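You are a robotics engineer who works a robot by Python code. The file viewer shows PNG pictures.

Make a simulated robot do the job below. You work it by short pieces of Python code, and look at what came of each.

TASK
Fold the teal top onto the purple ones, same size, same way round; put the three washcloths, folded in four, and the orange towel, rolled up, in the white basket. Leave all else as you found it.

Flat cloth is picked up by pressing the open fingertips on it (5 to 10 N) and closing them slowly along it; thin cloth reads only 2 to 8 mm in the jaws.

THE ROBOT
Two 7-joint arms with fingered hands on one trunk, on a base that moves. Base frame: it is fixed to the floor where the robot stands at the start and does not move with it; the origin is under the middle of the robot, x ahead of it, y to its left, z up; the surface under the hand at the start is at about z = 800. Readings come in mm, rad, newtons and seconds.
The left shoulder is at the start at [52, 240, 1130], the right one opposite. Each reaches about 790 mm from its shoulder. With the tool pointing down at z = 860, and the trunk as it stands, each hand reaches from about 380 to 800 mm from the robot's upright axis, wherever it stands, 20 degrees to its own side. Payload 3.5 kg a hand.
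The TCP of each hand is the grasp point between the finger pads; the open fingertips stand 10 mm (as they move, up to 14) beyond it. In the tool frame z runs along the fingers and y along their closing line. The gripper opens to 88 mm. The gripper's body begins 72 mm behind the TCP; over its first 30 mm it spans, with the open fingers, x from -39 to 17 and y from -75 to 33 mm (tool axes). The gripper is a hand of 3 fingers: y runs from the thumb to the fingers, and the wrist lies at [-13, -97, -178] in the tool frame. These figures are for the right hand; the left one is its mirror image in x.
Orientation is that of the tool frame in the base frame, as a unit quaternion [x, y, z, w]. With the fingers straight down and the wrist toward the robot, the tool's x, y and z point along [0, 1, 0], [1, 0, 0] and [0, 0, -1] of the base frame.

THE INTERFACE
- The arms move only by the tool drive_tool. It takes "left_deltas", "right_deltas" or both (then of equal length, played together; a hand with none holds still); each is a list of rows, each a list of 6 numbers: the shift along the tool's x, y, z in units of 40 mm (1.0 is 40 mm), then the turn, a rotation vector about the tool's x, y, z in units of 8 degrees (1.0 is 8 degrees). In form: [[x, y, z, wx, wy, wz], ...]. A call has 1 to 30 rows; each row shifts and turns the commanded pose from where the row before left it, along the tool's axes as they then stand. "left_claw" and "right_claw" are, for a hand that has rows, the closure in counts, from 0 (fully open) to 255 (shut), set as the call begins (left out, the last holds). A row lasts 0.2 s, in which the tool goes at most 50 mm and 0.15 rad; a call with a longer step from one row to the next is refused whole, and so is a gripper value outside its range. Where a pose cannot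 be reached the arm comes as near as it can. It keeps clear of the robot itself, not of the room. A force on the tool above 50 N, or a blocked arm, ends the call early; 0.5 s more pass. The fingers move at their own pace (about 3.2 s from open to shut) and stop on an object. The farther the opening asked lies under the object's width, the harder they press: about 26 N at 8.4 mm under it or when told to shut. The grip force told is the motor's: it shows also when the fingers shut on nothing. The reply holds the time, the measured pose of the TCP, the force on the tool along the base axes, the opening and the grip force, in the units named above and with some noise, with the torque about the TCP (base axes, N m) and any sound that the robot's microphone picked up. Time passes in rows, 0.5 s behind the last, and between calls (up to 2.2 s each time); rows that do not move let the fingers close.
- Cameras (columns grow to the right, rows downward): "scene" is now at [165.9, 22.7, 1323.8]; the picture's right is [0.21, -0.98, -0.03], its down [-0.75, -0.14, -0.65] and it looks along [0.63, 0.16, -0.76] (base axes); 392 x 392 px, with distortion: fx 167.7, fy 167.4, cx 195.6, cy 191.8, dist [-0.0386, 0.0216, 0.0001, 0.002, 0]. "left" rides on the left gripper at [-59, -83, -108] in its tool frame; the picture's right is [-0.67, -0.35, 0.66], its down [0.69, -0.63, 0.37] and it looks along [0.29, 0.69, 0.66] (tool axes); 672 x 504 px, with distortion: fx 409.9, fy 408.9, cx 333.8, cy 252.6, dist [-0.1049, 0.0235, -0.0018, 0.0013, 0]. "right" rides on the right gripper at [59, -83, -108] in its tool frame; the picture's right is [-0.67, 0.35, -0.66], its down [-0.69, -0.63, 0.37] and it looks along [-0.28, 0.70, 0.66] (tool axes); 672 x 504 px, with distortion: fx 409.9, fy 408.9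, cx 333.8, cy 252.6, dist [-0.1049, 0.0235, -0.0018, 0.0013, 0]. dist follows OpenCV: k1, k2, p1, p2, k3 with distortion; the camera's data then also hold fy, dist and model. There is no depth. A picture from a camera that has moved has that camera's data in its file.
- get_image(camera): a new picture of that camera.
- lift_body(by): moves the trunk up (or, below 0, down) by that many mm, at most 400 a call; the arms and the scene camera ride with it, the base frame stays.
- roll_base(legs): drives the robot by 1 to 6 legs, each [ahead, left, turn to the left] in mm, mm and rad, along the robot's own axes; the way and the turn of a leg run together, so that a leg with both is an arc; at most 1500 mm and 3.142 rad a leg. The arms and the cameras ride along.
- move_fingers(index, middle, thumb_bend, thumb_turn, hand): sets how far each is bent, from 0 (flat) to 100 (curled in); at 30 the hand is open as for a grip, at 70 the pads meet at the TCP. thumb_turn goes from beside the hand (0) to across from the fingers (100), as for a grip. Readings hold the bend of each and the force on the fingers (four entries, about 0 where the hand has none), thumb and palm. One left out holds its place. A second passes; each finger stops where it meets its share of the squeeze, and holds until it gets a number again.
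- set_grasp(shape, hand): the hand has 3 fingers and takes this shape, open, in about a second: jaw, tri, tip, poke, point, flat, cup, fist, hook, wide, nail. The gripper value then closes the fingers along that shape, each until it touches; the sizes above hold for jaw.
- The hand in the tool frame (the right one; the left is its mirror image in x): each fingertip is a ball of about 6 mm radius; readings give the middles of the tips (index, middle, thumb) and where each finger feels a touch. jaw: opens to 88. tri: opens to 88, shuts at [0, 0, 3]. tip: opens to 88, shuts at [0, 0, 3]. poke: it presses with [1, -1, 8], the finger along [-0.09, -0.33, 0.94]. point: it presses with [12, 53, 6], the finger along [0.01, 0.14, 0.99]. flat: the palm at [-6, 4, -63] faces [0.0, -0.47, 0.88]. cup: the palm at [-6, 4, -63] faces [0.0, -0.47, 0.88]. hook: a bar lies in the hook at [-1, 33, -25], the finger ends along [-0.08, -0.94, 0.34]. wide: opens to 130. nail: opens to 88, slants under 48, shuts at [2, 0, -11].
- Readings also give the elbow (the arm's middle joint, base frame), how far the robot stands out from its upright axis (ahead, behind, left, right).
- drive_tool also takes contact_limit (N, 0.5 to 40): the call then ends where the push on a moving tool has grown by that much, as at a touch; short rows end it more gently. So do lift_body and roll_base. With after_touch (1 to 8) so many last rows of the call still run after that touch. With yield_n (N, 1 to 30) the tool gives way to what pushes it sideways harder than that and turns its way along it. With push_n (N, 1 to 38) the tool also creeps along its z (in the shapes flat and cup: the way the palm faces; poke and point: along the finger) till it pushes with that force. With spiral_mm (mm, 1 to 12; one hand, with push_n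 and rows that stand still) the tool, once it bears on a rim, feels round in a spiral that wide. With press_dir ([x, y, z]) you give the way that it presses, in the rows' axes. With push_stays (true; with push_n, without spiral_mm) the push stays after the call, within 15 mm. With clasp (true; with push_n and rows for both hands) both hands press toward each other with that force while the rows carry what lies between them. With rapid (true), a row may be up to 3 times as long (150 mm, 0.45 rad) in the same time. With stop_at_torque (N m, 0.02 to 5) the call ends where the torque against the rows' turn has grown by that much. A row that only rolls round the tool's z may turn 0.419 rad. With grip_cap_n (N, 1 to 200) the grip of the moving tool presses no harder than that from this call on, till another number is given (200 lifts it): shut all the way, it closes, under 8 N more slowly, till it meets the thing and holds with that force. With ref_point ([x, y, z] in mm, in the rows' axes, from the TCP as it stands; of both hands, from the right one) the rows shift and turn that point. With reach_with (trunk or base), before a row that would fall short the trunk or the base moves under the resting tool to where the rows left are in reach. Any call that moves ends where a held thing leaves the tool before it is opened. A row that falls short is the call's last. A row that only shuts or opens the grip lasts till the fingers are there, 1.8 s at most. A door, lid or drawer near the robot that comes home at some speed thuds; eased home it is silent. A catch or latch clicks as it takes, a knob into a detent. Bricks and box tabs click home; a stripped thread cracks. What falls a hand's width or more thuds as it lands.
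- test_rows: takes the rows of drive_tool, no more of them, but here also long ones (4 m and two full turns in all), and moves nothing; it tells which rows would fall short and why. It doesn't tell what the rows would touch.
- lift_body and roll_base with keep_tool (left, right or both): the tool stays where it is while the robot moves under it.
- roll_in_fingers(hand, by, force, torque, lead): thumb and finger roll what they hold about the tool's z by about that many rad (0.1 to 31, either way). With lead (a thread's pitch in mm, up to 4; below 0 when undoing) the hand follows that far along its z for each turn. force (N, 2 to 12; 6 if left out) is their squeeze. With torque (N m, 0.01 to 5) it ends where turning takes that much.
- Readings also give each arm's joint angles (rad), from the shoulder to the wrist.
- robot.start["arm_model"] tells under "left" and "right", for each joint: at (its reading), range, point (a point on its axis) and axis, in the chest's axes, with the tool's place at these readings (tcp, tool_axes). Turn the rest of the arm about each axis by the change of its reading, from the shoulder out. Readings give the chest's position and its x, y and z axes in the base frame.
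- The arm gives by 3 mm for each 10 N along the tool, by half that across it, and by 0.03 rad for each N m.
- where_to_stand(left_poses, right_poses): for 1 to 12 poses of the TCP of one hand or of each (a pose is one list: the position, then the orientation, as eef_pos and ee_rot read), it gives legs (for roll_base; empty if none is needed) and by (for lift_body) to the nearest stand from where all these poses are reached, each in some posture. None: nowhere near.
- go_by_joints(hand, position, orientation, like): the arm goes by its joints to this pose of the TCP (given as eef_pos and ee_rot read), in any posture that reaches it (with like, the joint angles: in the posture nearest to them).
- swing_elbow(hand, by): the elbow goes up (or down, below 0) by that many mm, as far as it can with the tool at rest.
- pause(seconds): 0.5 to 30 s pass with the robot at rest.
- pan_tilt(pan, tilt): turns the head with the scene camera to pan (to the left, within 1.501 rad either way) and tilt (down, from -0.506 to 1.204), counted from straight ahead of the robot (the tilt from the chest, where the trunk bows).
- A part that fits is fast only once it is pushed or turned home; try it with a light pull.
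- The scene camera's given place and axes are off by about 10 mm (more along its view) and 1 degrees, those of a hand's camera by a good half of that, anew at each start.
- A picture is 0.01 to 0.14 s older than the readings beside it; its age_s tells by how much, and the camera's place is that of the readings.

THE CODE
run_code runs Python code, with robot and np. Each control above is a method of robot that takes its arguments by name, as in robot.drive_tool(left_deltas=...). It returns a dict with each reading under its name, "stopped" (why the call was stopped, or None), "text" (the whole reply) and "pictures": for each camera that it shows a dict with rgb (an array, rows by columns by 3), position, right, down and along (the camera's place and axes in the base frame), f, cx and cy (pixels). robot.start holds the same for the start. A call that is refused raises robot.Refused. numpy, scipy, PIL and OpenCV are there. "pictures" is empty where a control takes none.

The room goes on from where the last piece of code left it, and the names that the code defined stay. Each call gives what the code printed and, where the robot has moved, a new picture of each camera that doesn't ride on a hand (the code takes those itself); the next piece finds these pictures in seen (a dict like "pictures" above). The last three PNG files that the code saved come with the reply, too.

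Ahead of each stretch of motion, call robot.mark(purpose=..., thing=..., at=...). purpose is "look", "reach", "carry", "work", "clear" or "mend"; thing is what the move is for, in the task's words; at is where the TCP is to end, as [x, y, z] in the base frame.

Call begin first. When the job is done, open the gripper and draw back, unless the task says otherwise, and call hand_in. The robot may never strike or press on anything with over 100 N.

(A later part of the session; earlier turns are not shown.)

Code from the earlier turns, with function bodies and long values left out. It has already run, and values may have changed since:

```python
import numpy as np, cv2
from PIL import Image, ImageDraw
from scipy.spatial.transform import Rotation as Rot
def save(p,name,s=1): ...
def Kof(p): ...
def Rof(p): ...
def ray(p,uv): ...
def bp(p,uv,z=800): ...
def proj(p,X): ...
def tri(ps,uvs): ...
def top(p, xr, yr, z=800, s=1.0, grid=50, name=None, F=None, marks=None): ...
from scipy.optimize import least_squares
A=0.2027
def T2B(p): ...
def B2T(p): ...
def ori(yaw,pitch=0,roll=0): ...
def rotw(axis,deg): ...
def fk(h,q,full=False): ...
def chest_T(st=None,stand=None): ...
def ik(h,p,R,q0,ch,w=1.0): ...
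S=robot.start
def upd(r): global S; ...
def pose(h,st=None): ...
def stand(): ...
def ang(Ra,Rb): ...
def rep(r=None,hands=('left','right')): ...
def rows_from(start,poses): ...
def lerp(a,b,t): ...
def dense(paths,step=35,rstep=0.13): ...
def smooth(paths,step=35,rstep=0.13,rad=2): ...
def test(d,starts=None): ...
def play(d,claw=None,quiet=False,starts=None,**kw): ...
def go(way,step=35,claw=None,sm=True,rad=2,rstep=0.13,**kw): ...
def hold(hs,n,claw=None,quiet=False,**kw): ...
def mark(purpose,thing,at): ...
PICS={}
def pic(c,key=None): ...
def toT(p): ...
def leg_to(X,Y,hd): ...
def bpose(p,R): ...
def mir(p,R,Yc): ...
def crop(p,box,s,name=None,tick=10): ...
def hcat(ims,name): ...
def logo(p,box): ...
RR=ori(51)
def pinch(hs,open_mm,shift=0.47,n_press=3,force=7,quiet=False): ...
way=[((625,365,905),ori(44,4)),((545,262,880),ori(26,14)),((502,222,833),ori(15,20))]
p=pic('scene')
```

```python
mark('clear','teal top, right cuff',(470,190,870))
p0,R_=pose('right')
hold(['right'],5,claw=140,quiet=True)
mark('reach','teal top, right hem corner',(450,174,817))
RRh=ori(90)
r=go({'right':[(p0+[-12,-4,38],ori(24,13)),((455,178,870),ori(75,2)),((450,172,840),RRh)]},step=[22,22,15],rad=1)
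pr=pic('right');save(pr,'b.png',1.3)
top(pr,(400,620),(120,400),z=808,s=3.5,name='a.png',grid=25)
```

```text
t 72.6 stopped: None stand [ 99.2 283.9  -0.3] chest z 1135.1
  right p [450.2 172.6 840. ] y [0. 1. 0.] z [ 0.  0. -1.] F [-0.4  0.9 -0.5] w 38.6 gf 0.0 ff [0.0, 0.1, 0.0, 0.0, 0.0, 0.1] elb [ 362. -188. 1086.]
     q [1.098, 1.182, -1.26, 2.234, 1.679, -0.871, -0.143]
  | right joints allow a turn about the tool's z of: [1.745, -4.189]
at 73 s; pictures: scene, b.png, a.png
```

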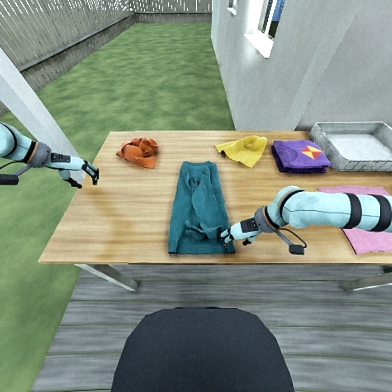

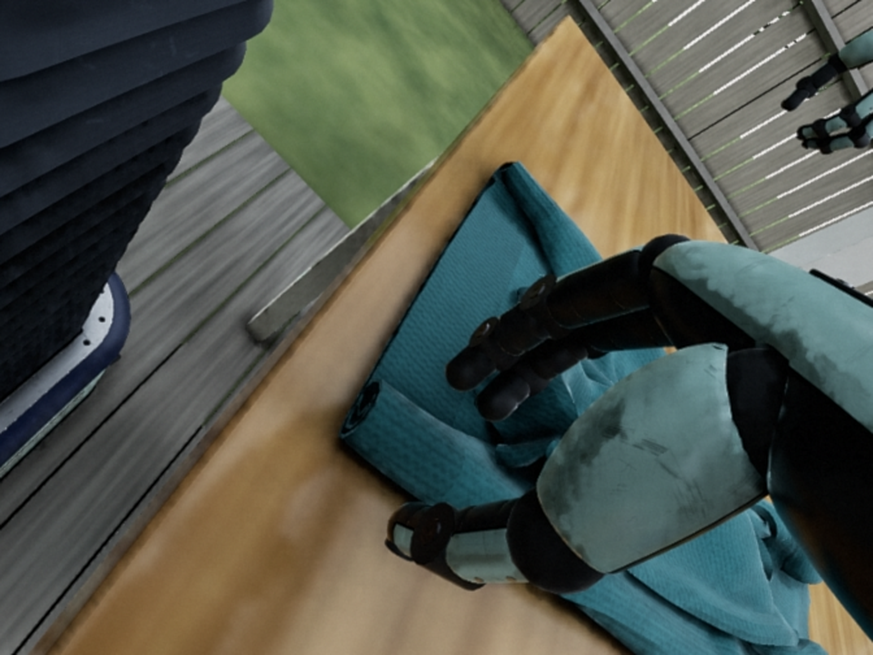

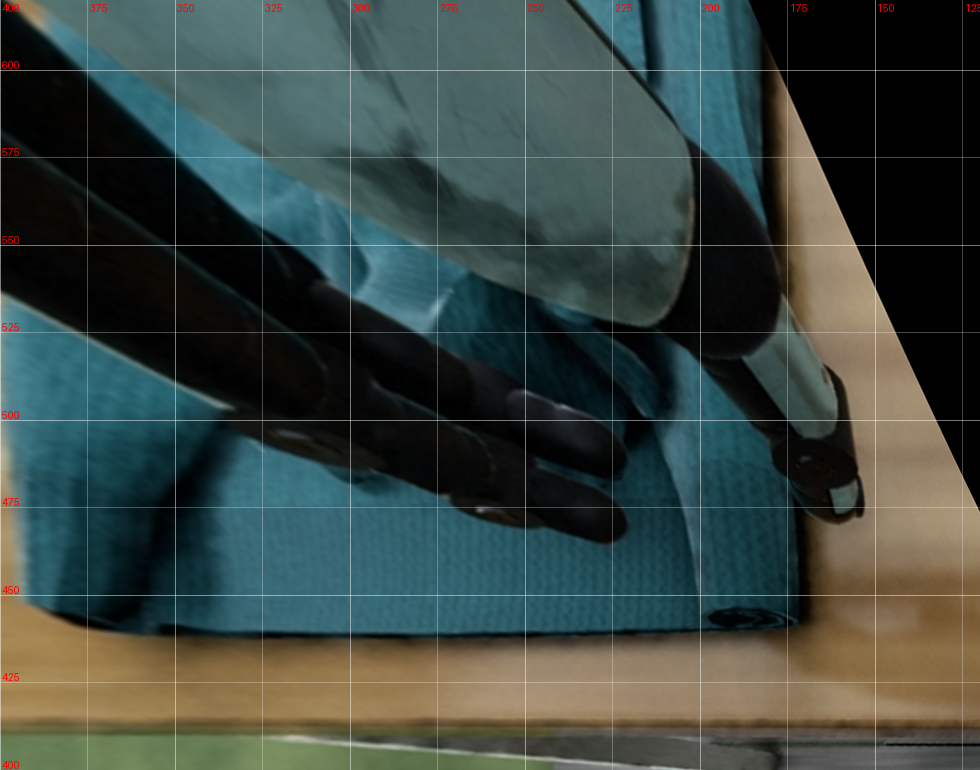

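```python
def tipsT(h,st=None):
    st=st or S;p,R=pose(h,st);return np.array(st[h+'_fingertips'])@R.T+p
def overlay(h,p,box,s):
    im=crop(p,box,s,tick=20);d=ImageDraw.Draw(im)
    T=tipsT(h)
    for t in T:
        u,v=proj(p,t)[0];r=6*p['f']/((t-p['position'])@p['along'])
        x,y=(u+.5-box[0])*s,(v+.5-box[1])*s;d.ellipse([x-r*s,y-r*s,x+r*s,y+r*s],outline='yellow')
        print(h,round(u,1),round(v,1),round(r,1))
    return im
def bright(p,g=0.55):
    q=dict(p);q['rgb']=(255*(np.asarray(p['rgb'])/255.)**g).astype(np.uint8);return q
pr=pic('right');pl=pic('left')
hcat([overlay('right',bright(pr),(270,250,430,460),4.5),overlay('left',bright(pl),(260,240,420,450),4.5)],'a.png')
p=pic('scene')
overlay('right',bright(p),(205,210,265,255),16).save('b.png')
```

```text
right 335.4 274.8 14.9
right 360.5 298.8 14.6
right 295.9 391.9 19.2
left 337.2 286.6 15.2
left 311.8 306.7 14.9
left 368.1 380.4 18.5
right 223.9 244.7 2.0
right 223.4 239.7 2.0
right 241.5 242.6 2.0
at 73 s; pictures: a.png, b.png
```

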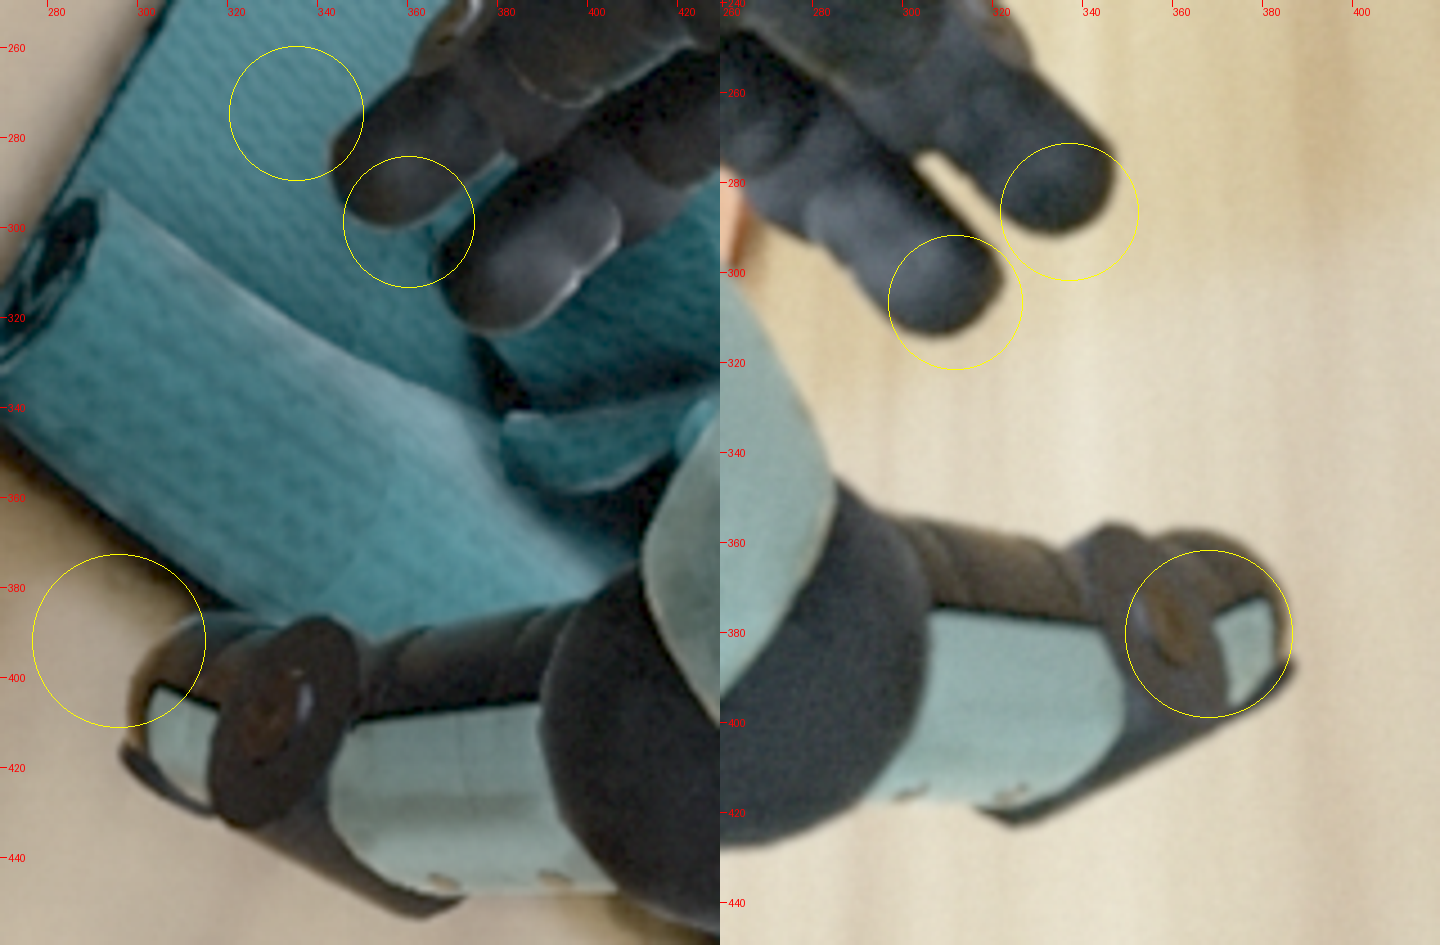

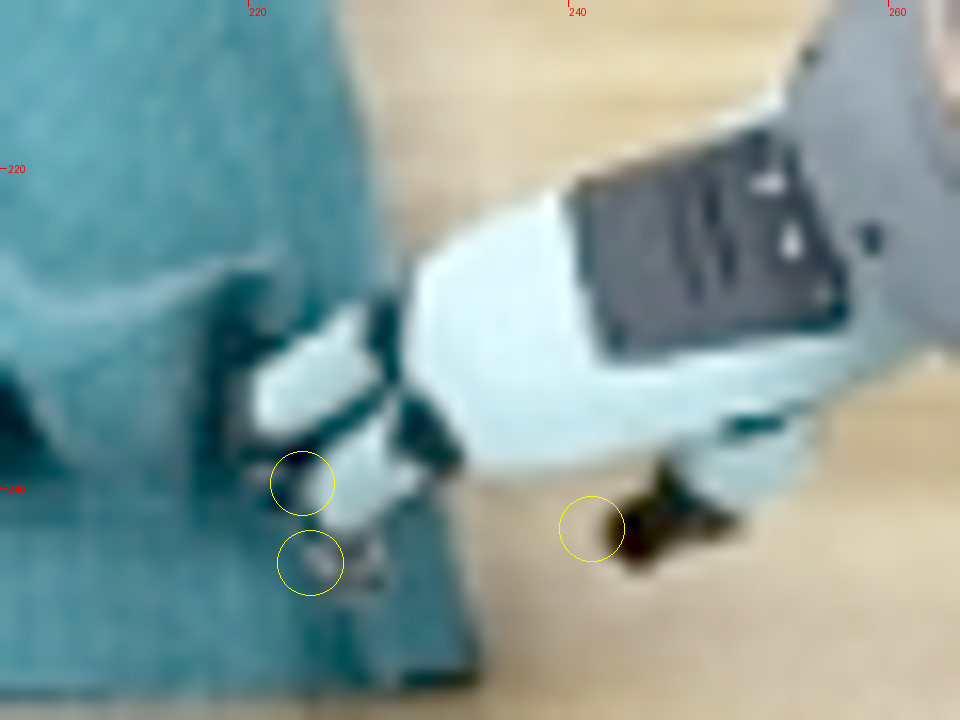

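```python
CAL={c:np.zeros(6) for c in ('scene','left','right')}
def corr(p,x):
    R=Rof(p).T;q=dict(p);q['position']=np.array(p['position'])+R@x[:3]
    U,_,Vt=np.linalg.svd(R);R=U@Vt
    Rn=R@Rot.from_rotvec(x[3:]).as_matrix();q['right'],q['down'],q['along']=Rn.T;return q
PICS['9right']=pr;PICS['9left']=pl;PICS['9scene']=p
fixed=[]
for t,uv in zip(tipsT('right'),[(356,286),(379,309),(316,405)]): fixed.append(('9right',t,uv,1.5))
for t,uv in zip(tipsT('left'),[(334,279),(308,301),(367,376)]): fixed.append(('9left',t,uv,1.5))
fixed.append(('9scene',tipsT('right')[2],(244.1,242.9),.6));fixed.append(('9scene',tipsT('right')[0],(226.3,244.6),.8))
def px(k,X,Y,z=800,a=0): 
    v=Rot.from_euler('z',a).apply([X,Y,z]);return tuple(proj(PICS[k],v)[0])
a0=0.2-A
pts={
 'lc1':(804,{'2scene':px('2scene',567,708),'0scene':px('0scene',565,715,a=a0),'1left':(414,315),'3left':(380,498)}),
 'lc2':(805,{'2scene':px('2scene',525,673),'0scene':px('0scene',523,680,a=a0),'1left':(484,328),'3left':(506,415)}),
 'rc1':(804,{'2scene':px('2scene',567,-162),'0right':(311,322)}),
 'rc2':(804,{'2scene':px('2scene',525,-128),'0scene':px('0scene',525,-120,a=a0),'0right':(270,343)}),
 'la':(805,{'2scene':px('2scene',672,447),'1left':(592,5),'1right':(135,170),'3left':(313,64)}),
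 'ra':(805,{'2scene':px('2scene',673,100),'0left':(481,50),'0right':(123,79)}),
 'ln':(805,{'2scene':px('2scene',864,327),'0scene':px('0scene',862,332,a=a0),'0left':(263,174),'1right':(322,167),'3left':(220,63)}),
 'rn':(805,{'2scene':px('2scene',865,223),'0scene':px('0scene',863,232,a=a0),'0left':(311,110)}),
 'tc':(801,{'2scene':px('2scene',1106,765),'0scene':px('0scene',1100,768,a=a0),'1left':(241,104)}),
 'oc':(805,{'2scene':px('2scene',805,473),'1right':(209,87)}),
 'yc':(805,{'2scene':px('2scene',811,38),'0right':(236,60)}),
 'hl':(804,{'2scene':px('2scene',430,423),'0scene':px('0scene',429,428,a=a0)}),
 'hr':(804,{'2scene':px('2scene',430,125),'0scene':px('0scene',429,131,a=a0)}),
 'pk':(804,{'2scene':px('2scene',429,-212),'0scene':px('0scene',428,-208,a=a0)}),
}
names=list(pts);cams=['scene','left','right']
def res(v,show=False):
    C={c:v[6*i:6*i+6] for i,c in enumerate(cams)};r=[]
    for c in cams: r+=list(C[c][:3]/(7 if c=='scene' else 5))+list(C[c][3:]/np.radians(.8 if c=='scene' else .5))
    for k,t,uv,sg in fixed:
        e=proj(corr(PICS[k],C[k[1:]]),t)[0]-uv;r+=list(e/sg)
        if show:print(k,e.round(1))
    for i,n in enumerate(names):
        X=v[18+3*i:21+3*i];r.append((X[2]-pts[n][0])/1.5)
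        for k,uv in pts[n][1].items():
            e=proj(corr(PICS[k],C[k[1:]]),X)[0]-uv;r+=list(e/(0.6 if 'scene' in k else 1.8))
            if show:print(n,k,e.round(1),X.round(0))
    return np.array(r)
v0=np.r_[np.zeros(18),np.concatenate([bp(PICS['2scene'],[pts[n][1]['2scene']],pts[n][0]) for n in names])]
s=least_squares(res,v0,x_scale=np.r_[np.tile([1,1,1,.003,.003,.003],3),np.ones(len(v0)-18)],loss='soft_l1');res(s.x,True)
for i,c in enumerate(cams): CAL[c]=s.x[6*i:6*i+6];print(c,CAL[c][:3].round(1),np.degrees(CAL[c][3:]).round(2))
_pic=pic
def pic(c,key=None):
    p=corr(_pic(c),CAL[c])
    if key: PICS[key]=p
    return p
hcat([top(pic('right'),(400,620),(120,400),z=806,s=2.6,grid=25),top(pic('scene'),(400,620),(120,400),z=806,s=2.6,grid=25)],'a.png')
```

```text
9right [-2.9 -0.3]
9right [-1.2  0.5]
9right [ 2.5 -0.1]
9left [1.5 0.9]
9left [ 1.3 -0.5]
9left [-1.4  0.5]
9scene [ 0.3 -0.2]
9scene [0.4 0.4]
lc1 2scene [-0.1 -0.2] [569. 710. 804.]
lc1 0scene [0.4 0.1] [569. 710. 804.]
lc1 1left [-0.7  0.4] [569. 710. 804.]
lc1 3left [ 0.3 -0.2] [569. 710. 804.]
lc2 2scene [-0.4 -0.2] [528. 677. 804.]
lc2 0scene [0.2 0.1] [528. 677. 804.]
lc2 1left [-2.8  1.8] [528. 677. 804.]
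lc2 3left [ 0.1 -1.3] [528. 677. 804.]
rc1 2scene [-0.3  0. ] [ 562. -147.  804.]
rc1 0right [0.5 0.4] [ 562. -147.  804.]
rc2 2scene [-0.4 -0.1] [ 522. -113.  804.]
rc2 0scene [0.1 0. ] [ 522. -113.  804.]
rc2 0right [0.3 0.8] [ 522. -113.  804.]
la 2scene [-0.4  0.3] [669. 452. 804.]
la 1left [ 0.3 -0.9] [669. 452. 804.]
la 1right [ 0.3 -1.1] [669. 452. 804.]
la 3left [ 0.  -0.2] [669. 452. 804.]
ra 2scene [0.1 0.5] [666. 109. 804.]
ra 0left [-0.7 -0.9] [666. 109. 804.]
ra 0right [-0.2 -0.5] [666. 109. 804.]
ln 2scene [-0.1 -0.1] [860. 331. 803.]
ln 0scene [-0.2  0. ] [860. 331. 803.]
ln 0left [1.4 2.3] [860. 331. 803.]
ln 1right [ 1.3 -0.6] [860. 331. 803.]
ln 3left [-2.3 -2.6] [860. 331. 803.]
rn 2scene [-0.  0.] [857. 229. 805.]
rn 0scene [0.3 0. ] [857. 229. 805.]
rn 0left [-0.4  0.6] [857. 229. 805.]
tc 2scene [ 0.  -0.1] [1107.  765.  801.]
tc 0scene [-0.  -0.1] [1107.  765.  801.]
tc 1left [0.6 0.5] [1107.  765.  801.]
oc 2scene [-0.1 -0.5] [804. 476. 805.]
oc 1right [-0.5  0.8] [804. 476. 805.]
yc 2scene [0.2 0.2] [802.  47. 805.]
yc 0right [ 0.1 -0.7] [802.  47. 805.]
hl 2scene [ 0.  -0.2] [432. 429. 804.]
hl 0scene [0.  0.2] [432. 429. 804.]
hr 2scene [-0.1 -0. ] [429. 135. 804.]
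hr 0scene [0.1 0.1] [429. 135. 804.]
pk 2scene [0.4 0. ] [ 426. -198.  804.]
pk 0scene [-0.4 -0.2] [ 426. -198.  804.]
scene [-7.6 -0.2  4.2] [0.   0.14 0.37]
left [2.  3.1 5.1] [ 0.04 -0.53 -0.66]
right [-7.1 -2.6  0.1] [0.64 0.01 0.06]
at 73 s; pictures: a.png
```

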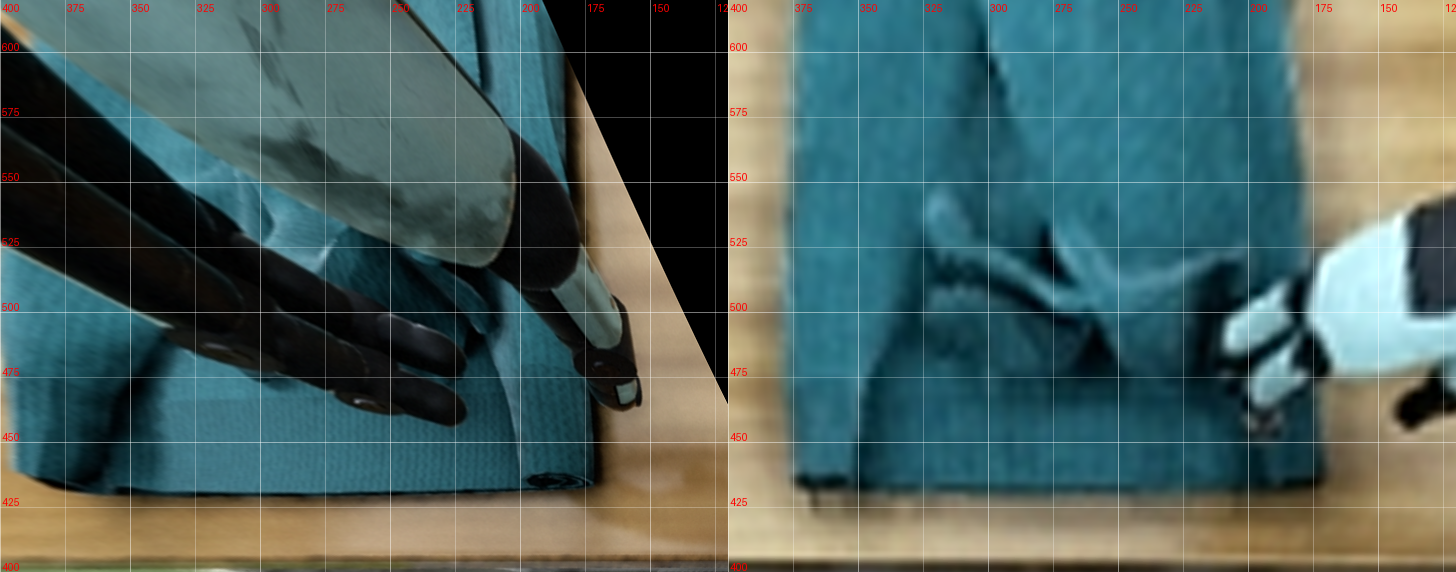

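```python
PICS['colR']=pic('right');PICS['colS']=pic('scene')
mark('work','teal top, right hem corner',(450,219,822))
r=go({'right':[((450,181,828),RRh),((450,184,817),RRh)]},step=10,rad=1,quiet=True)
hold(['right'],7,claw=255,quiet=True)
r=go({'right':[((450,198,826),ori(90,-12)),((450,219,822),ori(90,-28))]},step=10,rad=1)
pr=pic('right');PICS['colR2']=pr;save(pr,'b.png',1.3)
top(pr,(400,620),(120,400),z=806,s=3.5,name='a.png',grid=25)
save(PICS['colR'],'c.png',1.3)
```

```text
t 78.7 stopped: None stand [ 99.2 283.9  -0.3] chest z 1135.1
  right p [449.4 218.8 822.4] y [ 0.    0.88 -0.47] z [ 0.   -0.47 -0.88] F [-1.7  1.5 -0.2] w 0.0 gf 26.4 ff [0.0, 0.0, 0.0, 0.0, 0.0, 0.0] elb [ 457.  -61. 1101.]
     q [1.456, 0.742, -1.517, 2.073, 1.686, -1.401, 0.499]
  | right joints allow a turn about the tool's z of: [1.571, -1.571]
at 79 s; pictures: scene, b.png, a.png, c.png
```

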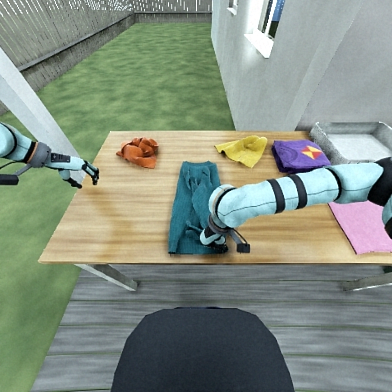

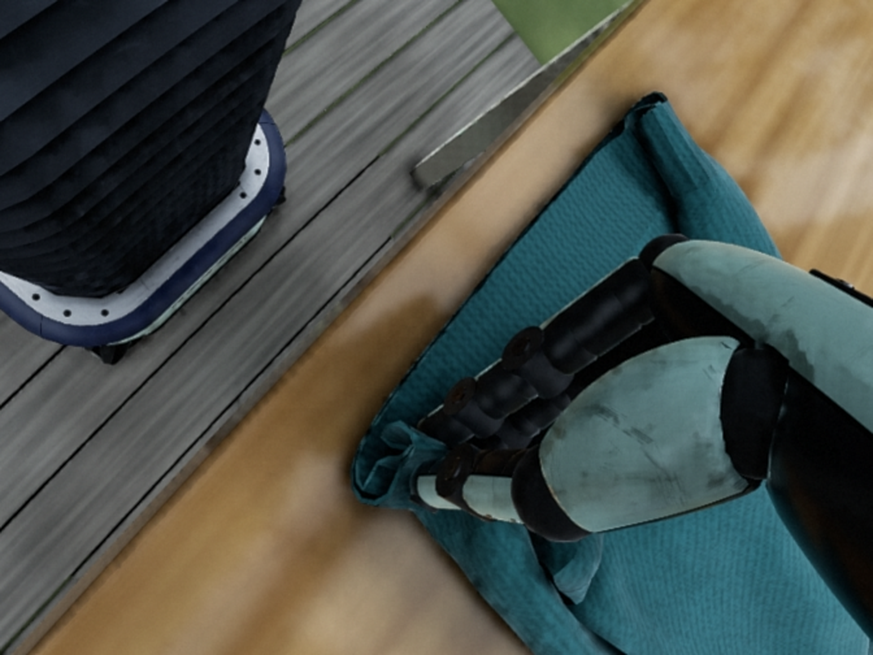

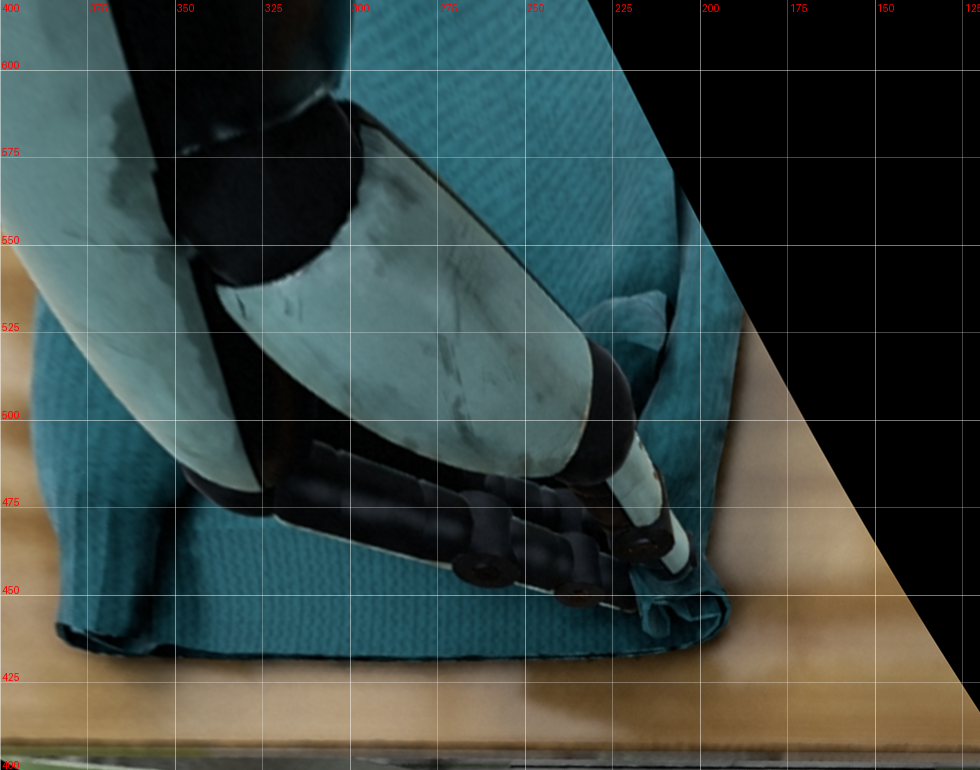

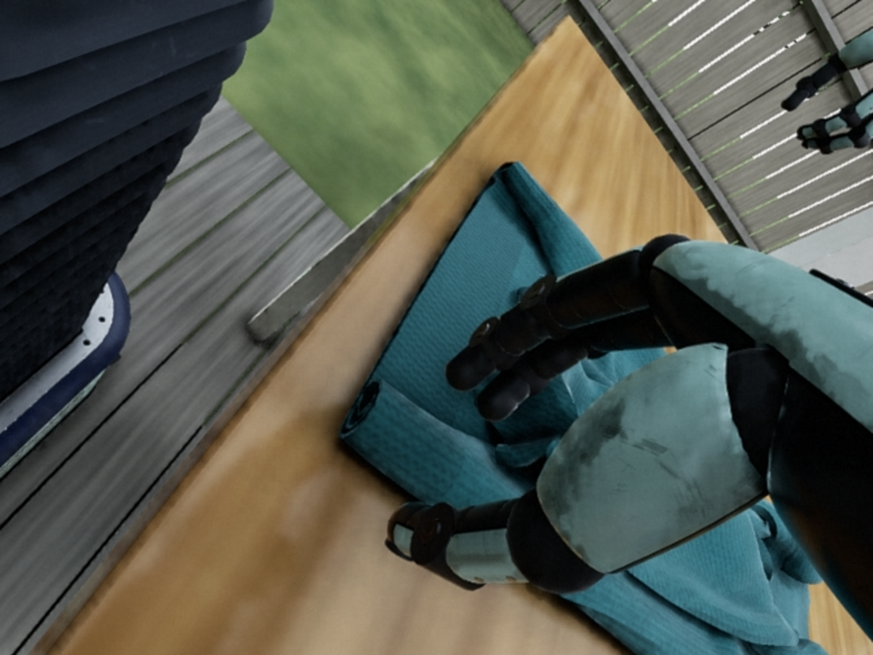

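```python
def hitY(p,uv,Y):
    d=ray(p,uv);o=p['position'];return o+d*((Y-o[1])/d[:,1])[:,None]
uv=np.array([(270,10),(240,70),(200,135),(150,210),(115,275)])/1.3
for Y in (360,410): print(Y,(hitY(PICS['colR'],uv,Y)-[99,284,0]).round(0).tolist())
uv=np.array([(300,5),(265,105),(240,185)])/1.3
for Y in (360,410): print(Y,(hitY(PICS['colR2'],uv,Y)-[99,284,0]).round(0).tolist())
for z in (600,700,800): print(z,(bp(PICS['colS'],[(197,307),(165,309),(147,316),(130,340),(250,316),(270,335),(293,390)],z)-[99,284,0]).round(0)[:,:2].tolist())
qLn=np.array([0.8,0.5,-0.6,1.4,1.6,-1.3,0.])
for Xr in (100,140,175):
  ch=chest_T(stand=(Xr,281,0))
  for nm,p_,R in [('c90',(828,340,817),ori(-90)),('c70',(828,340,817),ori(-70)),('c50',(828,340,817),ori(-50)),('c30',(828,335,815),ori(-30)),('c70r',(828,340,817),ori(-70,0,-25)),('c70r+',(828,340,817),ori(-70,0,25)),('e70',(465,340,845),ori(-70)),('e70r',(465,340,845),ori(-70,0,-45)),('e70r+',(465,340,845),ori(-70,0,45)),('e30p',(450,335,845),ori(-30,35))]:
    q,e,pts=ik('left',p_,R,qLn,ch,w=0.3);print(Xr,nm,round(e,1),q.round(2),pts[3].round(0),R[:,2].round(2))
```

```text
360 [[184.0, 76.0, 769.0], [188.0, 76.0, 725.0], [187.0, 76.0, 660.0], [183.0, 76.0, 557.0], [183.0, 76.0, 439.0]]
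410 [[166.0, 126.0, 736.0], [170.0, 126.0, 684.0], [169.0, 126.0, 608.0], [164.0, 126.0, 486.0], [164.0, 126.0, 346.0]]
360 [[194.0, 76.0, 680.0], [191.0, 76.0, 545.0], [189.0, 76.0, 322.0]]
410 [[166.0, 126.0, 598.0], [163.0, 126.0, 422.0], [160.0, 126.0, 131.0]]
600 [[207.0, 2.0], [202.0, 116.0], [181.0, 177.0], [119.0, 222.0], [180.0, -181.0], [130.0, -236.0], [17.0, -265.0]]
700 [[202.0, 3.0], [197.0, 101.0], [180.0, 153.0], [126.0, 191.0], [178.0, -155.0], [135.0, -203.0], [38.0, -228.0]]
800 [[197.0, 3.0], [192.0, 85.0], [178.0, 129.0], [133.0, 161.0], [177.0, -129.0], [140.0, -169.0], [59.0, -190.0]]
100 c90 67.3 [ 1.45  0.2  -0.49  0.19  1.74 -1.29 -1.19] [ 470.  476. 1073.] [ 0.  0. -1.]
100 c70 45.0 [ 1.44  0.18 -0.46  0.19  1.61 -1.13 -0.93] [ 469.  474. 1070.] [ 0.  0. -1.]
100 c50 24.8 [ 1.44  0.16 -0.46  0.19  1.43 -0.97 -0.6 ] [ 467.  467. 1068.] [ 0.  0. -1.]
100 c30 11.0 [ 1.46  0.14 -0.81  0.19  1.44 -0.82 -0.12] [ 464.  453. 1066.] [ 0.  0. -1.]
100 c70r 92.7 [ 1.44  0.25 -0.75  0.19  2.11 -1.3  -0.71] [ 470.  488. 1069.] [-0.4  -0.14 -0.91]
100 c70r+ 0.0 [ 1.38  0.18 -0.65  0.31  1.49 -0.84 -1.06] [ 463.  474. 1050.] [ 0.4   0.14 -0.91]
100 e70 0.0 [ 0.64  0.71 -0.69  2.24  1.41 -1.56  0.45] [325. 681. 931.] [ 0.  0. -1.]
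100 e70r 0.0 [ 0.71  0.67 -0.64  1.72  2.24 -1.6   0.29] [344. 667. 936.] [-0.66 -0.24 -0.71]
100 e70r+ 0.0 [ 0.34  0.51 -0.91  2.45  0.32 -1.62  0.18] [238. 640. 864.] [ 0.66  0.24 -0.71]
100 e30p 0.0 [-0.34  0.03 -0.46  2.42  0.43 -0.87 -0.12] [ 35. 513. 853.] [ 0.5  -0.29 -0.82]
140 c90 39.2 [ 1.44  0.19 -0.45  0.19  1.75 -1.4  -1.14] [ 509.  476. 1071.] [ 0.  0. -1.]
140 c70 16.4 [ 1.43  0.19 -0.49  0.19  1.68 -1.23 -0.89] [ 508.  474. 1068.] [ 0.  0. -1.]
140 c50 0.0 [ 1.33  0.25 -0.62  0.47  1.51 -1.1  -0.37] [ 502.  498. 1041.] [ 0.  0. -1.]
140 c30 0.0 [ 1.24  0.3  -0.71  0.76  1.16 -1.06  0.29] [ 493.  519. 1016.] [ 0.  0. -1.]
140 c70r 65.0 [ 1.43  0.25 -0.75  0.19  2.16 -1.41 -0.67] [ 509.  488. 1066.] [-0.4  -0.14 -0.91]
140 c70r+ 0.0 [ 1.16  0.36 -0.71  0.92  1.26 -0.97 -0.59] [483. 545. 999.] [ 0.4   0.14 -0.91]
140 e70 0.0 [ 0.56  0.71 -0.7   2.38  1.35 -1.62  0.54] [345. 685. 921.] [ 0.  0. -1.]
140 e70r 0.0 [ 0.62  0.71 -0.64  1.89  2.17 -1.54  0.34] [360. 683. 929.] [-0.66 -0.24 -0.71]
140 e70r+ 0.0 [-0.57 -0.37 -0.63  2.49  0.24 -1.28 -1.25] [ 46. 387. 901.] [ 0.66  0.24 -0.71]
140 e30p 0.0 [-0.51  0.04 -0.52  2.49  0.42 -0.79 -0.24] [ 27. 508. 878.] [ 0.5  -0.29 -0.82]
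175 c90 15.0 [ 1.43  0.19 -0.47  0.19  1.8  -1.5  -1.09] [ 544.  475. 1069.] [ 0.  0. -1.]
175 c70 0.0 [ 1.27  0.28 -0.54  0.58  1.66 -1.34 -0.62] [ 533.  515. 1027.] [ 0.  0. -1.]
175 c50 0.0 [ 1.15  0.37 -0.64  0.92  1.4  -1.19 -0.08] [ 518.  549. 1000.] [ 0.  0. -1.]
175 c30 0.0 [ 1.1   0.35 -0.65  1.07  1.06 -1.21  0.47] [509. 549. 984.] [ 0.  0. -1.]
175 c70r 41.1 [ 1.42  0.25 -0.75  0.19  2.2  -1.5  -0.63] [ 544.  488. 1063.] [-0.4  -0.14 -0.91]
175 c70r+ 0.0 [ 1.05  0.43 -0.71  1.18  1.17 -1.05 -0.41] [500. 574. 977.] [ 0.4   0.14 -0.91]
175 e70 0.0 [ 0.45  0.66 -0.69  2.48  1.31 -1.74  0.59] [351. 677. 898.] [ 0.  0. -1.]
175 e70r 0.0 [ 0.58  0.79 -0.7   2.02  2.12 -1.43  0.35] [381. 702. 936.] [-0.66 -0.24 -0.71]
175 e70r+ 13.2 [-0.83 -0.38 -0.75  2.49  0.17 -1.06 -1.47] [ 37. 369. 947.] [ 0.66  0.24 -0.71]
175 e30p 6.1 [-0.93 -0.38 -0.47  2.49  1.   -0.96 -1.07] [ 21. 370. 962.] [ 0.5  -0.29 -0.82]
at 79 s; pictures: none, as the robot has not moved
```

```python
p0,R_=pose('right')
go({'right':[(p0+[0,7,0],R_)]},step=8,sm=False,quiet=True)
mark('clear','teal top, right hem corner',(470,215,880))
hold(['right'],3,claw=150,quiet=True)
mark('reach','teal top, shoulders',(745,200,890))
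p0,R_=pose('right');pl0,RL0=pose('left')
way={'right':[(p0+[0,6,40],ori(90,-20)),((560,195,925),ori(75,-5)),((740,190,895),ori(55))],
     'left':[(pl0+[10,-20,0],ori(-63)),((650,520,935),ori(-60)),((745,365,895),ori(-55))]}
print(test(way))
r=go(way,step=[20,38,40],rad=2,claw=120)
pl=pic('left');pr=pic('right')
hcat([top(pl,(680,900),(150,400),z=812,s=3,grid=25),top(pr,(680,900),(150,400),z=812,s=3,grid=25)],'a.png')
hcat([Image.fromarray(pl['rgb']),Image.fromarray(pr['rgb'])],'b.png')
top(pic('scene'),(380,900),(100,450),z=808,s=1.8,name='c.png')
```

```text
every row is in reach
left fingertips at the last pose, as now bent (base frame): [[668.0, 489.0, 891.0], [678.0, 499.0, 892.0], [641.0, 521.0, 893.0]]
right fingertips at the last pose, as now bent (base frame): [[691.0, 359.0, 891.0], [704.0, 353.0, 891.0], [677.0, 312.0, 891.0]]
t 87.7 stopped: None stand [ 99.2 283.9  -0.3] chest z 1135.1
  right p [739.9 189.6 893.9] y [ 0.58  0.82 -0.  ] z [-0.  0. -1.] F [-1.2 -1.   0.5] w 47.0 gf 0.0 ff [0.0, 0.0, 0.1, 0.0, 0.1, 0.1] elb [ 456.  -62. 1094.]
     q [1.4, 0.728, -1.141, 1.176, 1.881, -1.051, -0.033]
  left p [745.  364.4 894.5] y [ 0.57 -0.82 -0.  ] z [ 0.    0.01 -1.  ] F [0.8 1.  0.3] w 45.1 gf 0.0 ff [0.0, 0.0, 0.0, 0.1, 0.0, 0.1] elb [ 454.  604. 1056.]
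     q [1.285, 0.609, -0.846, 1.127, 1.714, -1.258, 0.005]
  | left joints allow a turn about the tool's z of: [0.524, -2.269] | right joints allow a turn about the tool's z of: [2.269, -0.698]
at 88 s; pictures: scene, a.png, b.png, c.png
```

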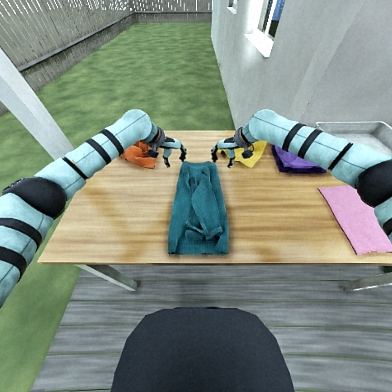

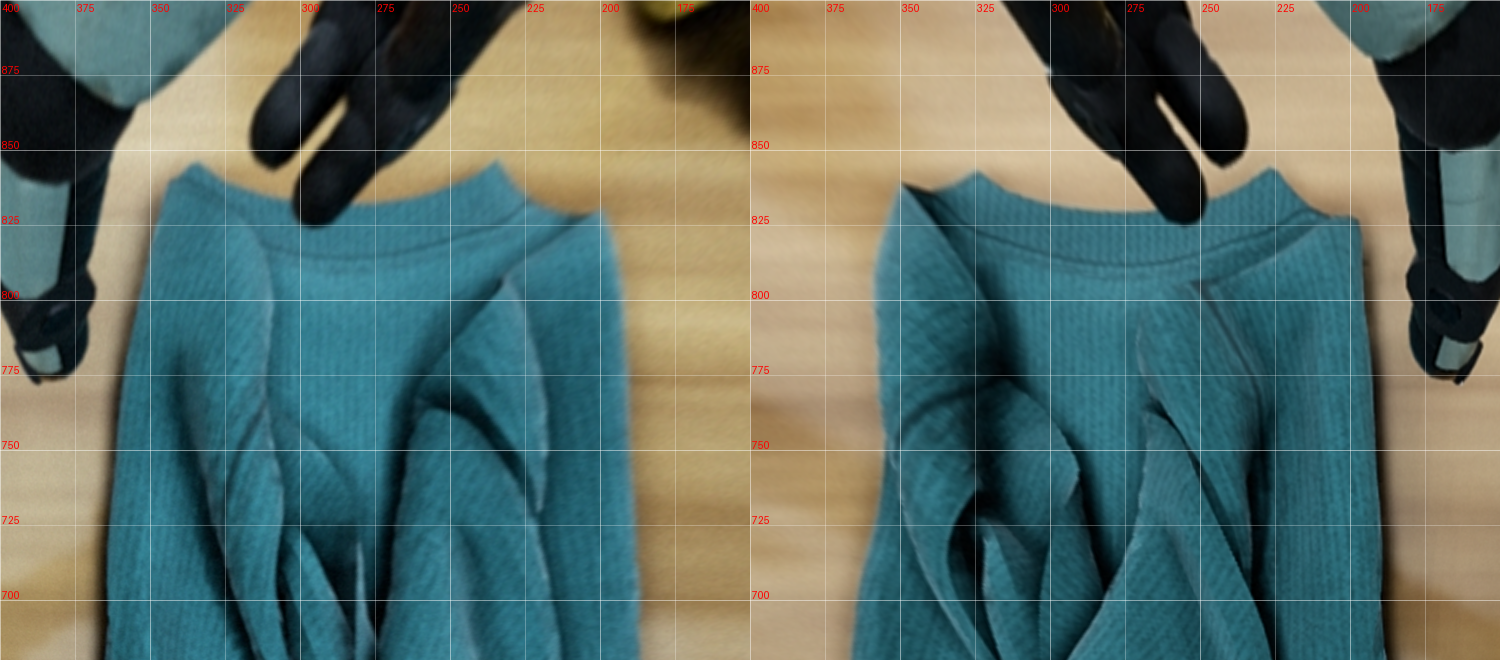

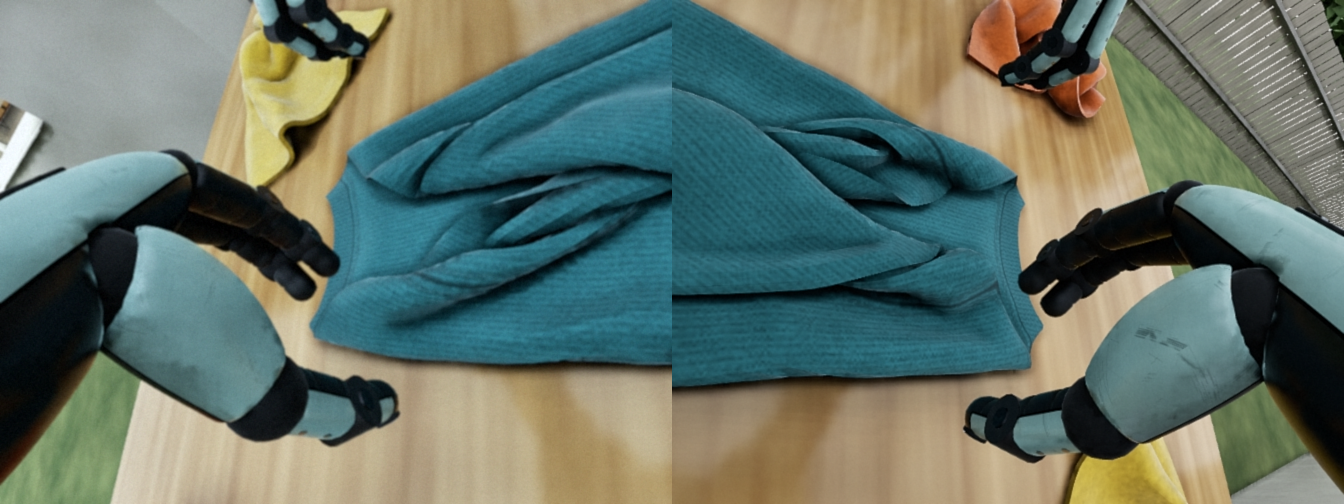

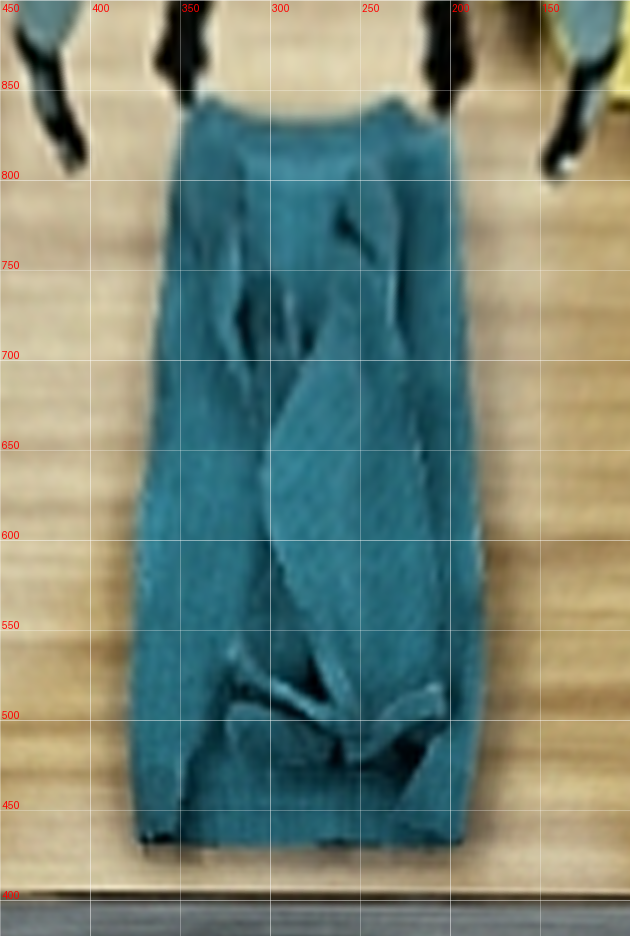

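```python
mark('reach','teal top, shoulders',(811,336,814))
r=upd(robot.roll_base(legs=[leg_to(162,282,0)]));rep(r)
way={'left':[((811,340,845),ori(-55)),((811,336,815),ori(-55))],'right':[((803,208,845),ori(55)),((803,212,815),ori(55))]}
t=test(way);print(t)
if t.startswith('every'):
    r=go(way,step=[22,12],rad=1)
    pl=pic('left');pr=pic('right')
    hcat([Image.fromarray(pl['rgb']),Image.fromarray(pr['rgb'])],'b.png')
```

```text
t 89.3 stopped: None stand [1.591e+02 2.788e+02 1.000e-01] chest z 1135.0
  left p [807.6 365.5 894.4] y [ 0.57 -0.82 -0.01] z [-0.    0.01 -1.  ] F [ 0.8  0.1 -0.6] w 45.1 gf 0.0 ff [0.1, 0.0, 0.1, 0.0, 0.1, 0.0] elb [ 515.  605. 1056.]
     q [1.285, 0.611, -0.846, 1.133, 1.712, -1.258, 0.009]
  right p [803.1 191.1 893.8] y [ 0.57  0.82 -0.  ] z [-0.  0. -1.] F [-0.4  1.5 -0.7] w 47.0 gf 0.1 ff [0.0, 0.1, 0.0, 0.0, 0.0, 0.1] elb [ 519.  -63. 1094.]
     q [1.4, 0.73, -1.141, 1.182, 1.88, -1.049, -0.03]
every row is in reach
left fingertips at the last pose, as now bent (base frame): [[744.0, 468.0, 811.0], [753.0, 478.0, 812.0], [704.0, 512.0, 813.0]]
right fingertips at the last pose, as now bent (base frame): [[750.0, 398.0, 811.0], [764.0, 393.0, 812.0], [732.0, 341.0, 812.0]]
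t 91.1 stopped: None stand [1.589e+02 2.788e+02 1.000e-01] chest z 1135.1
  left p [810.8 335.7 815. ] y [ 0.57 -0.82 -0.  ] z [-0. -0. -1.] F [1.1 0.8 0.9] w 45.1 gf 0.0 ff [0.1, 0.1, 0.0, 0.1, 0.0, 0.0] elb [ 512.  563. 1021.]
     q [1.225, 0.442, -0.862, 0.922, 1.611, -1.098, -0.157]
  right p [802.8 212.  815. ] y [ 0.57  0.82 -0.  ] z [-0.  0. -1.] F [-0.2  0.5  0.9] w 47.0 gf 0.0 ff [0.0, 0.1, 0.0, 0.0, 0.1, 0.1] elb [ 518.  -31. 1049.]
     q [1.3, 0.581, -1.147, 1.025, 1.784, -0.929, -0.145]
  | left joints allow a turn about the tool's z of: [0.349, -1.92] | right joints allow a turn about the tool's z of: [2.094, -0.524]
at 91 s; pictures: scene, b.png
```

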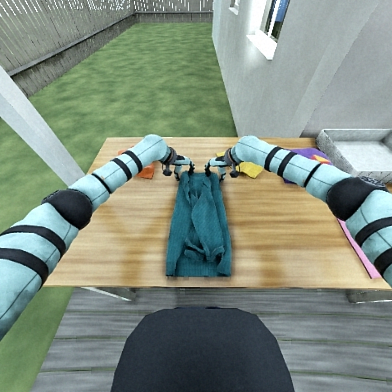

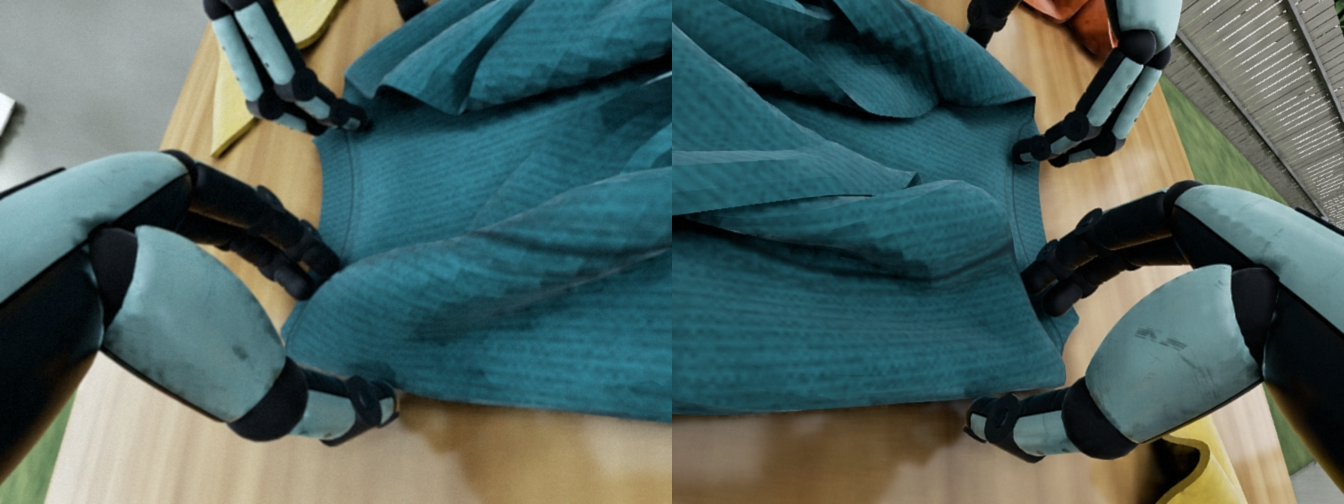

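```python
mark('work','teal top, fold in half',(690,333,945))
pinch(['left','right'],46,shift=0.2,n_press=3,force=4,quiet=True)
a,_=pose('left');b,_=pose('right')
def W(X,z,tilt,dy=0):
    return {'left':(np.array([X+4,a[1]+dy,z]),rotw([0,1,0],-tilt)@ori(-55)),'right':(np.array([X-4,b[1]-dy,z]),rotw([0,1,0],-tilt)@ori(55))}
def seq(L): return {h:[w[h] for w in L] for h in ('left','right')}
way=seq([W(800,845,0,2),W(755,905,5,4),W(700,945,15,4)])
print(W(0,0,30)['left'][1][:,2]);print(test(way))
r=go(way,step=[15,25,25],rad=1)
pl=pic('left');pr=pic('right')
hcat([Image.fromarray(pl['rgb']),Image.fromarray(pr['rgb'])],'b.png')
crop(pic('scene'),(110,130,290,300),5,'a.png',tick=20)
```

```text
t 95.3 stopped: None stand [1.589e+02 2.788e+02 1.000e-01] chest z 1135.2
  left p [815.1 326.9 812.8] y [ 0.57 -0.82  0.  ] z [ 0. -0. -1.] F [ 0.6 -2.6  5.4] w 0.0 gf 25.7 ff [0.1, 0.1, 0.1, 0.0, 0.0, 0.1] elb [ 515.  549. 1023.]
     q [1.243, 0.4, -0.855, 0.85, 1.614, -1.082, -0.199]
  right p [807.  220.  812.2] y [0.57 0.82 0.  ] z [ 0.  0. -1.] F [0.1 1.7 4.2] w 0.0 gf 25.4 ff [0.1, 0.1, 0.0, 0.1, 0.0, 0.1] elb [ 520.  -18. 1047.]
     q [1.307, 0.538, -1.138, 0.962, 1.791, -0.927, -0.176]
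  | left joints allow a turn about the tool's z of: [0.349, -1.745] | right joints allow a turn about the tool's z of: [1.92, -0.349]
   tips [[-5.0, 7.6, 2.9], [9.6, 4.7, 5.9], [0.1, -7.9, 3.0]]
   tips [[4.7, 5.6, 2.4], [-8.3, 6.7, 3.5], [-0.1, -4.8, 2.9]]
[ 0.5        0.        -0.8660254]
every row is in reach
left fingertips at the last pose, as now bent (base frame): [[625.0, 459.0, 939.0], [634.0, 471.0, 940.0], [618.0, 472.0, 938.0]]
right fingertips at the last pose, as now bent (base frame): [[638.0, 359.0, 940.0], [651.0, 354.0, 943.0], [638.0, 347.0, 940.0]]
t 97.8 stopped: None stand [1.589e+02 2.788e+02 1.000e-01] chest z 1135.1
  left p [702.7 332.5 942.3] y [ 0.56 -0.82  0.14] z [ 0.26  0.01 -0.97] F [ 0.6 -3.3 -0.5] w 0.0 gf 25.8 ff [0.1, 0.1, 0.1, 0.0, 0.1, 0.0] elb [ 482.  670. 1048.]
     q [1.152, 0.815, -0.862, 1.909, 1.271, -1.262, 0.579]
  right p [696.1 216.3 944.5] y [0.55 0.82 0.15] z [ 0.26  0.   -0.97] F [ 0.7  1.8 -1. ] w 0.0 gf 25.6 ff [0.0, 0.0, 0.1, 0.0, 0.0, 0.0] elb [ 484. -132. 1113.]
     q [1.346, 0.993, -1.145, 1.967, 1.248, -1.014, 0.668]
  | left joints allow a turn about the tool's z of: [4.538, -1.92] | right joints allow a turn about the tool's z of: [1.571, -4.538]
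at 98 s; pictures: scene, b.png, a.png
```

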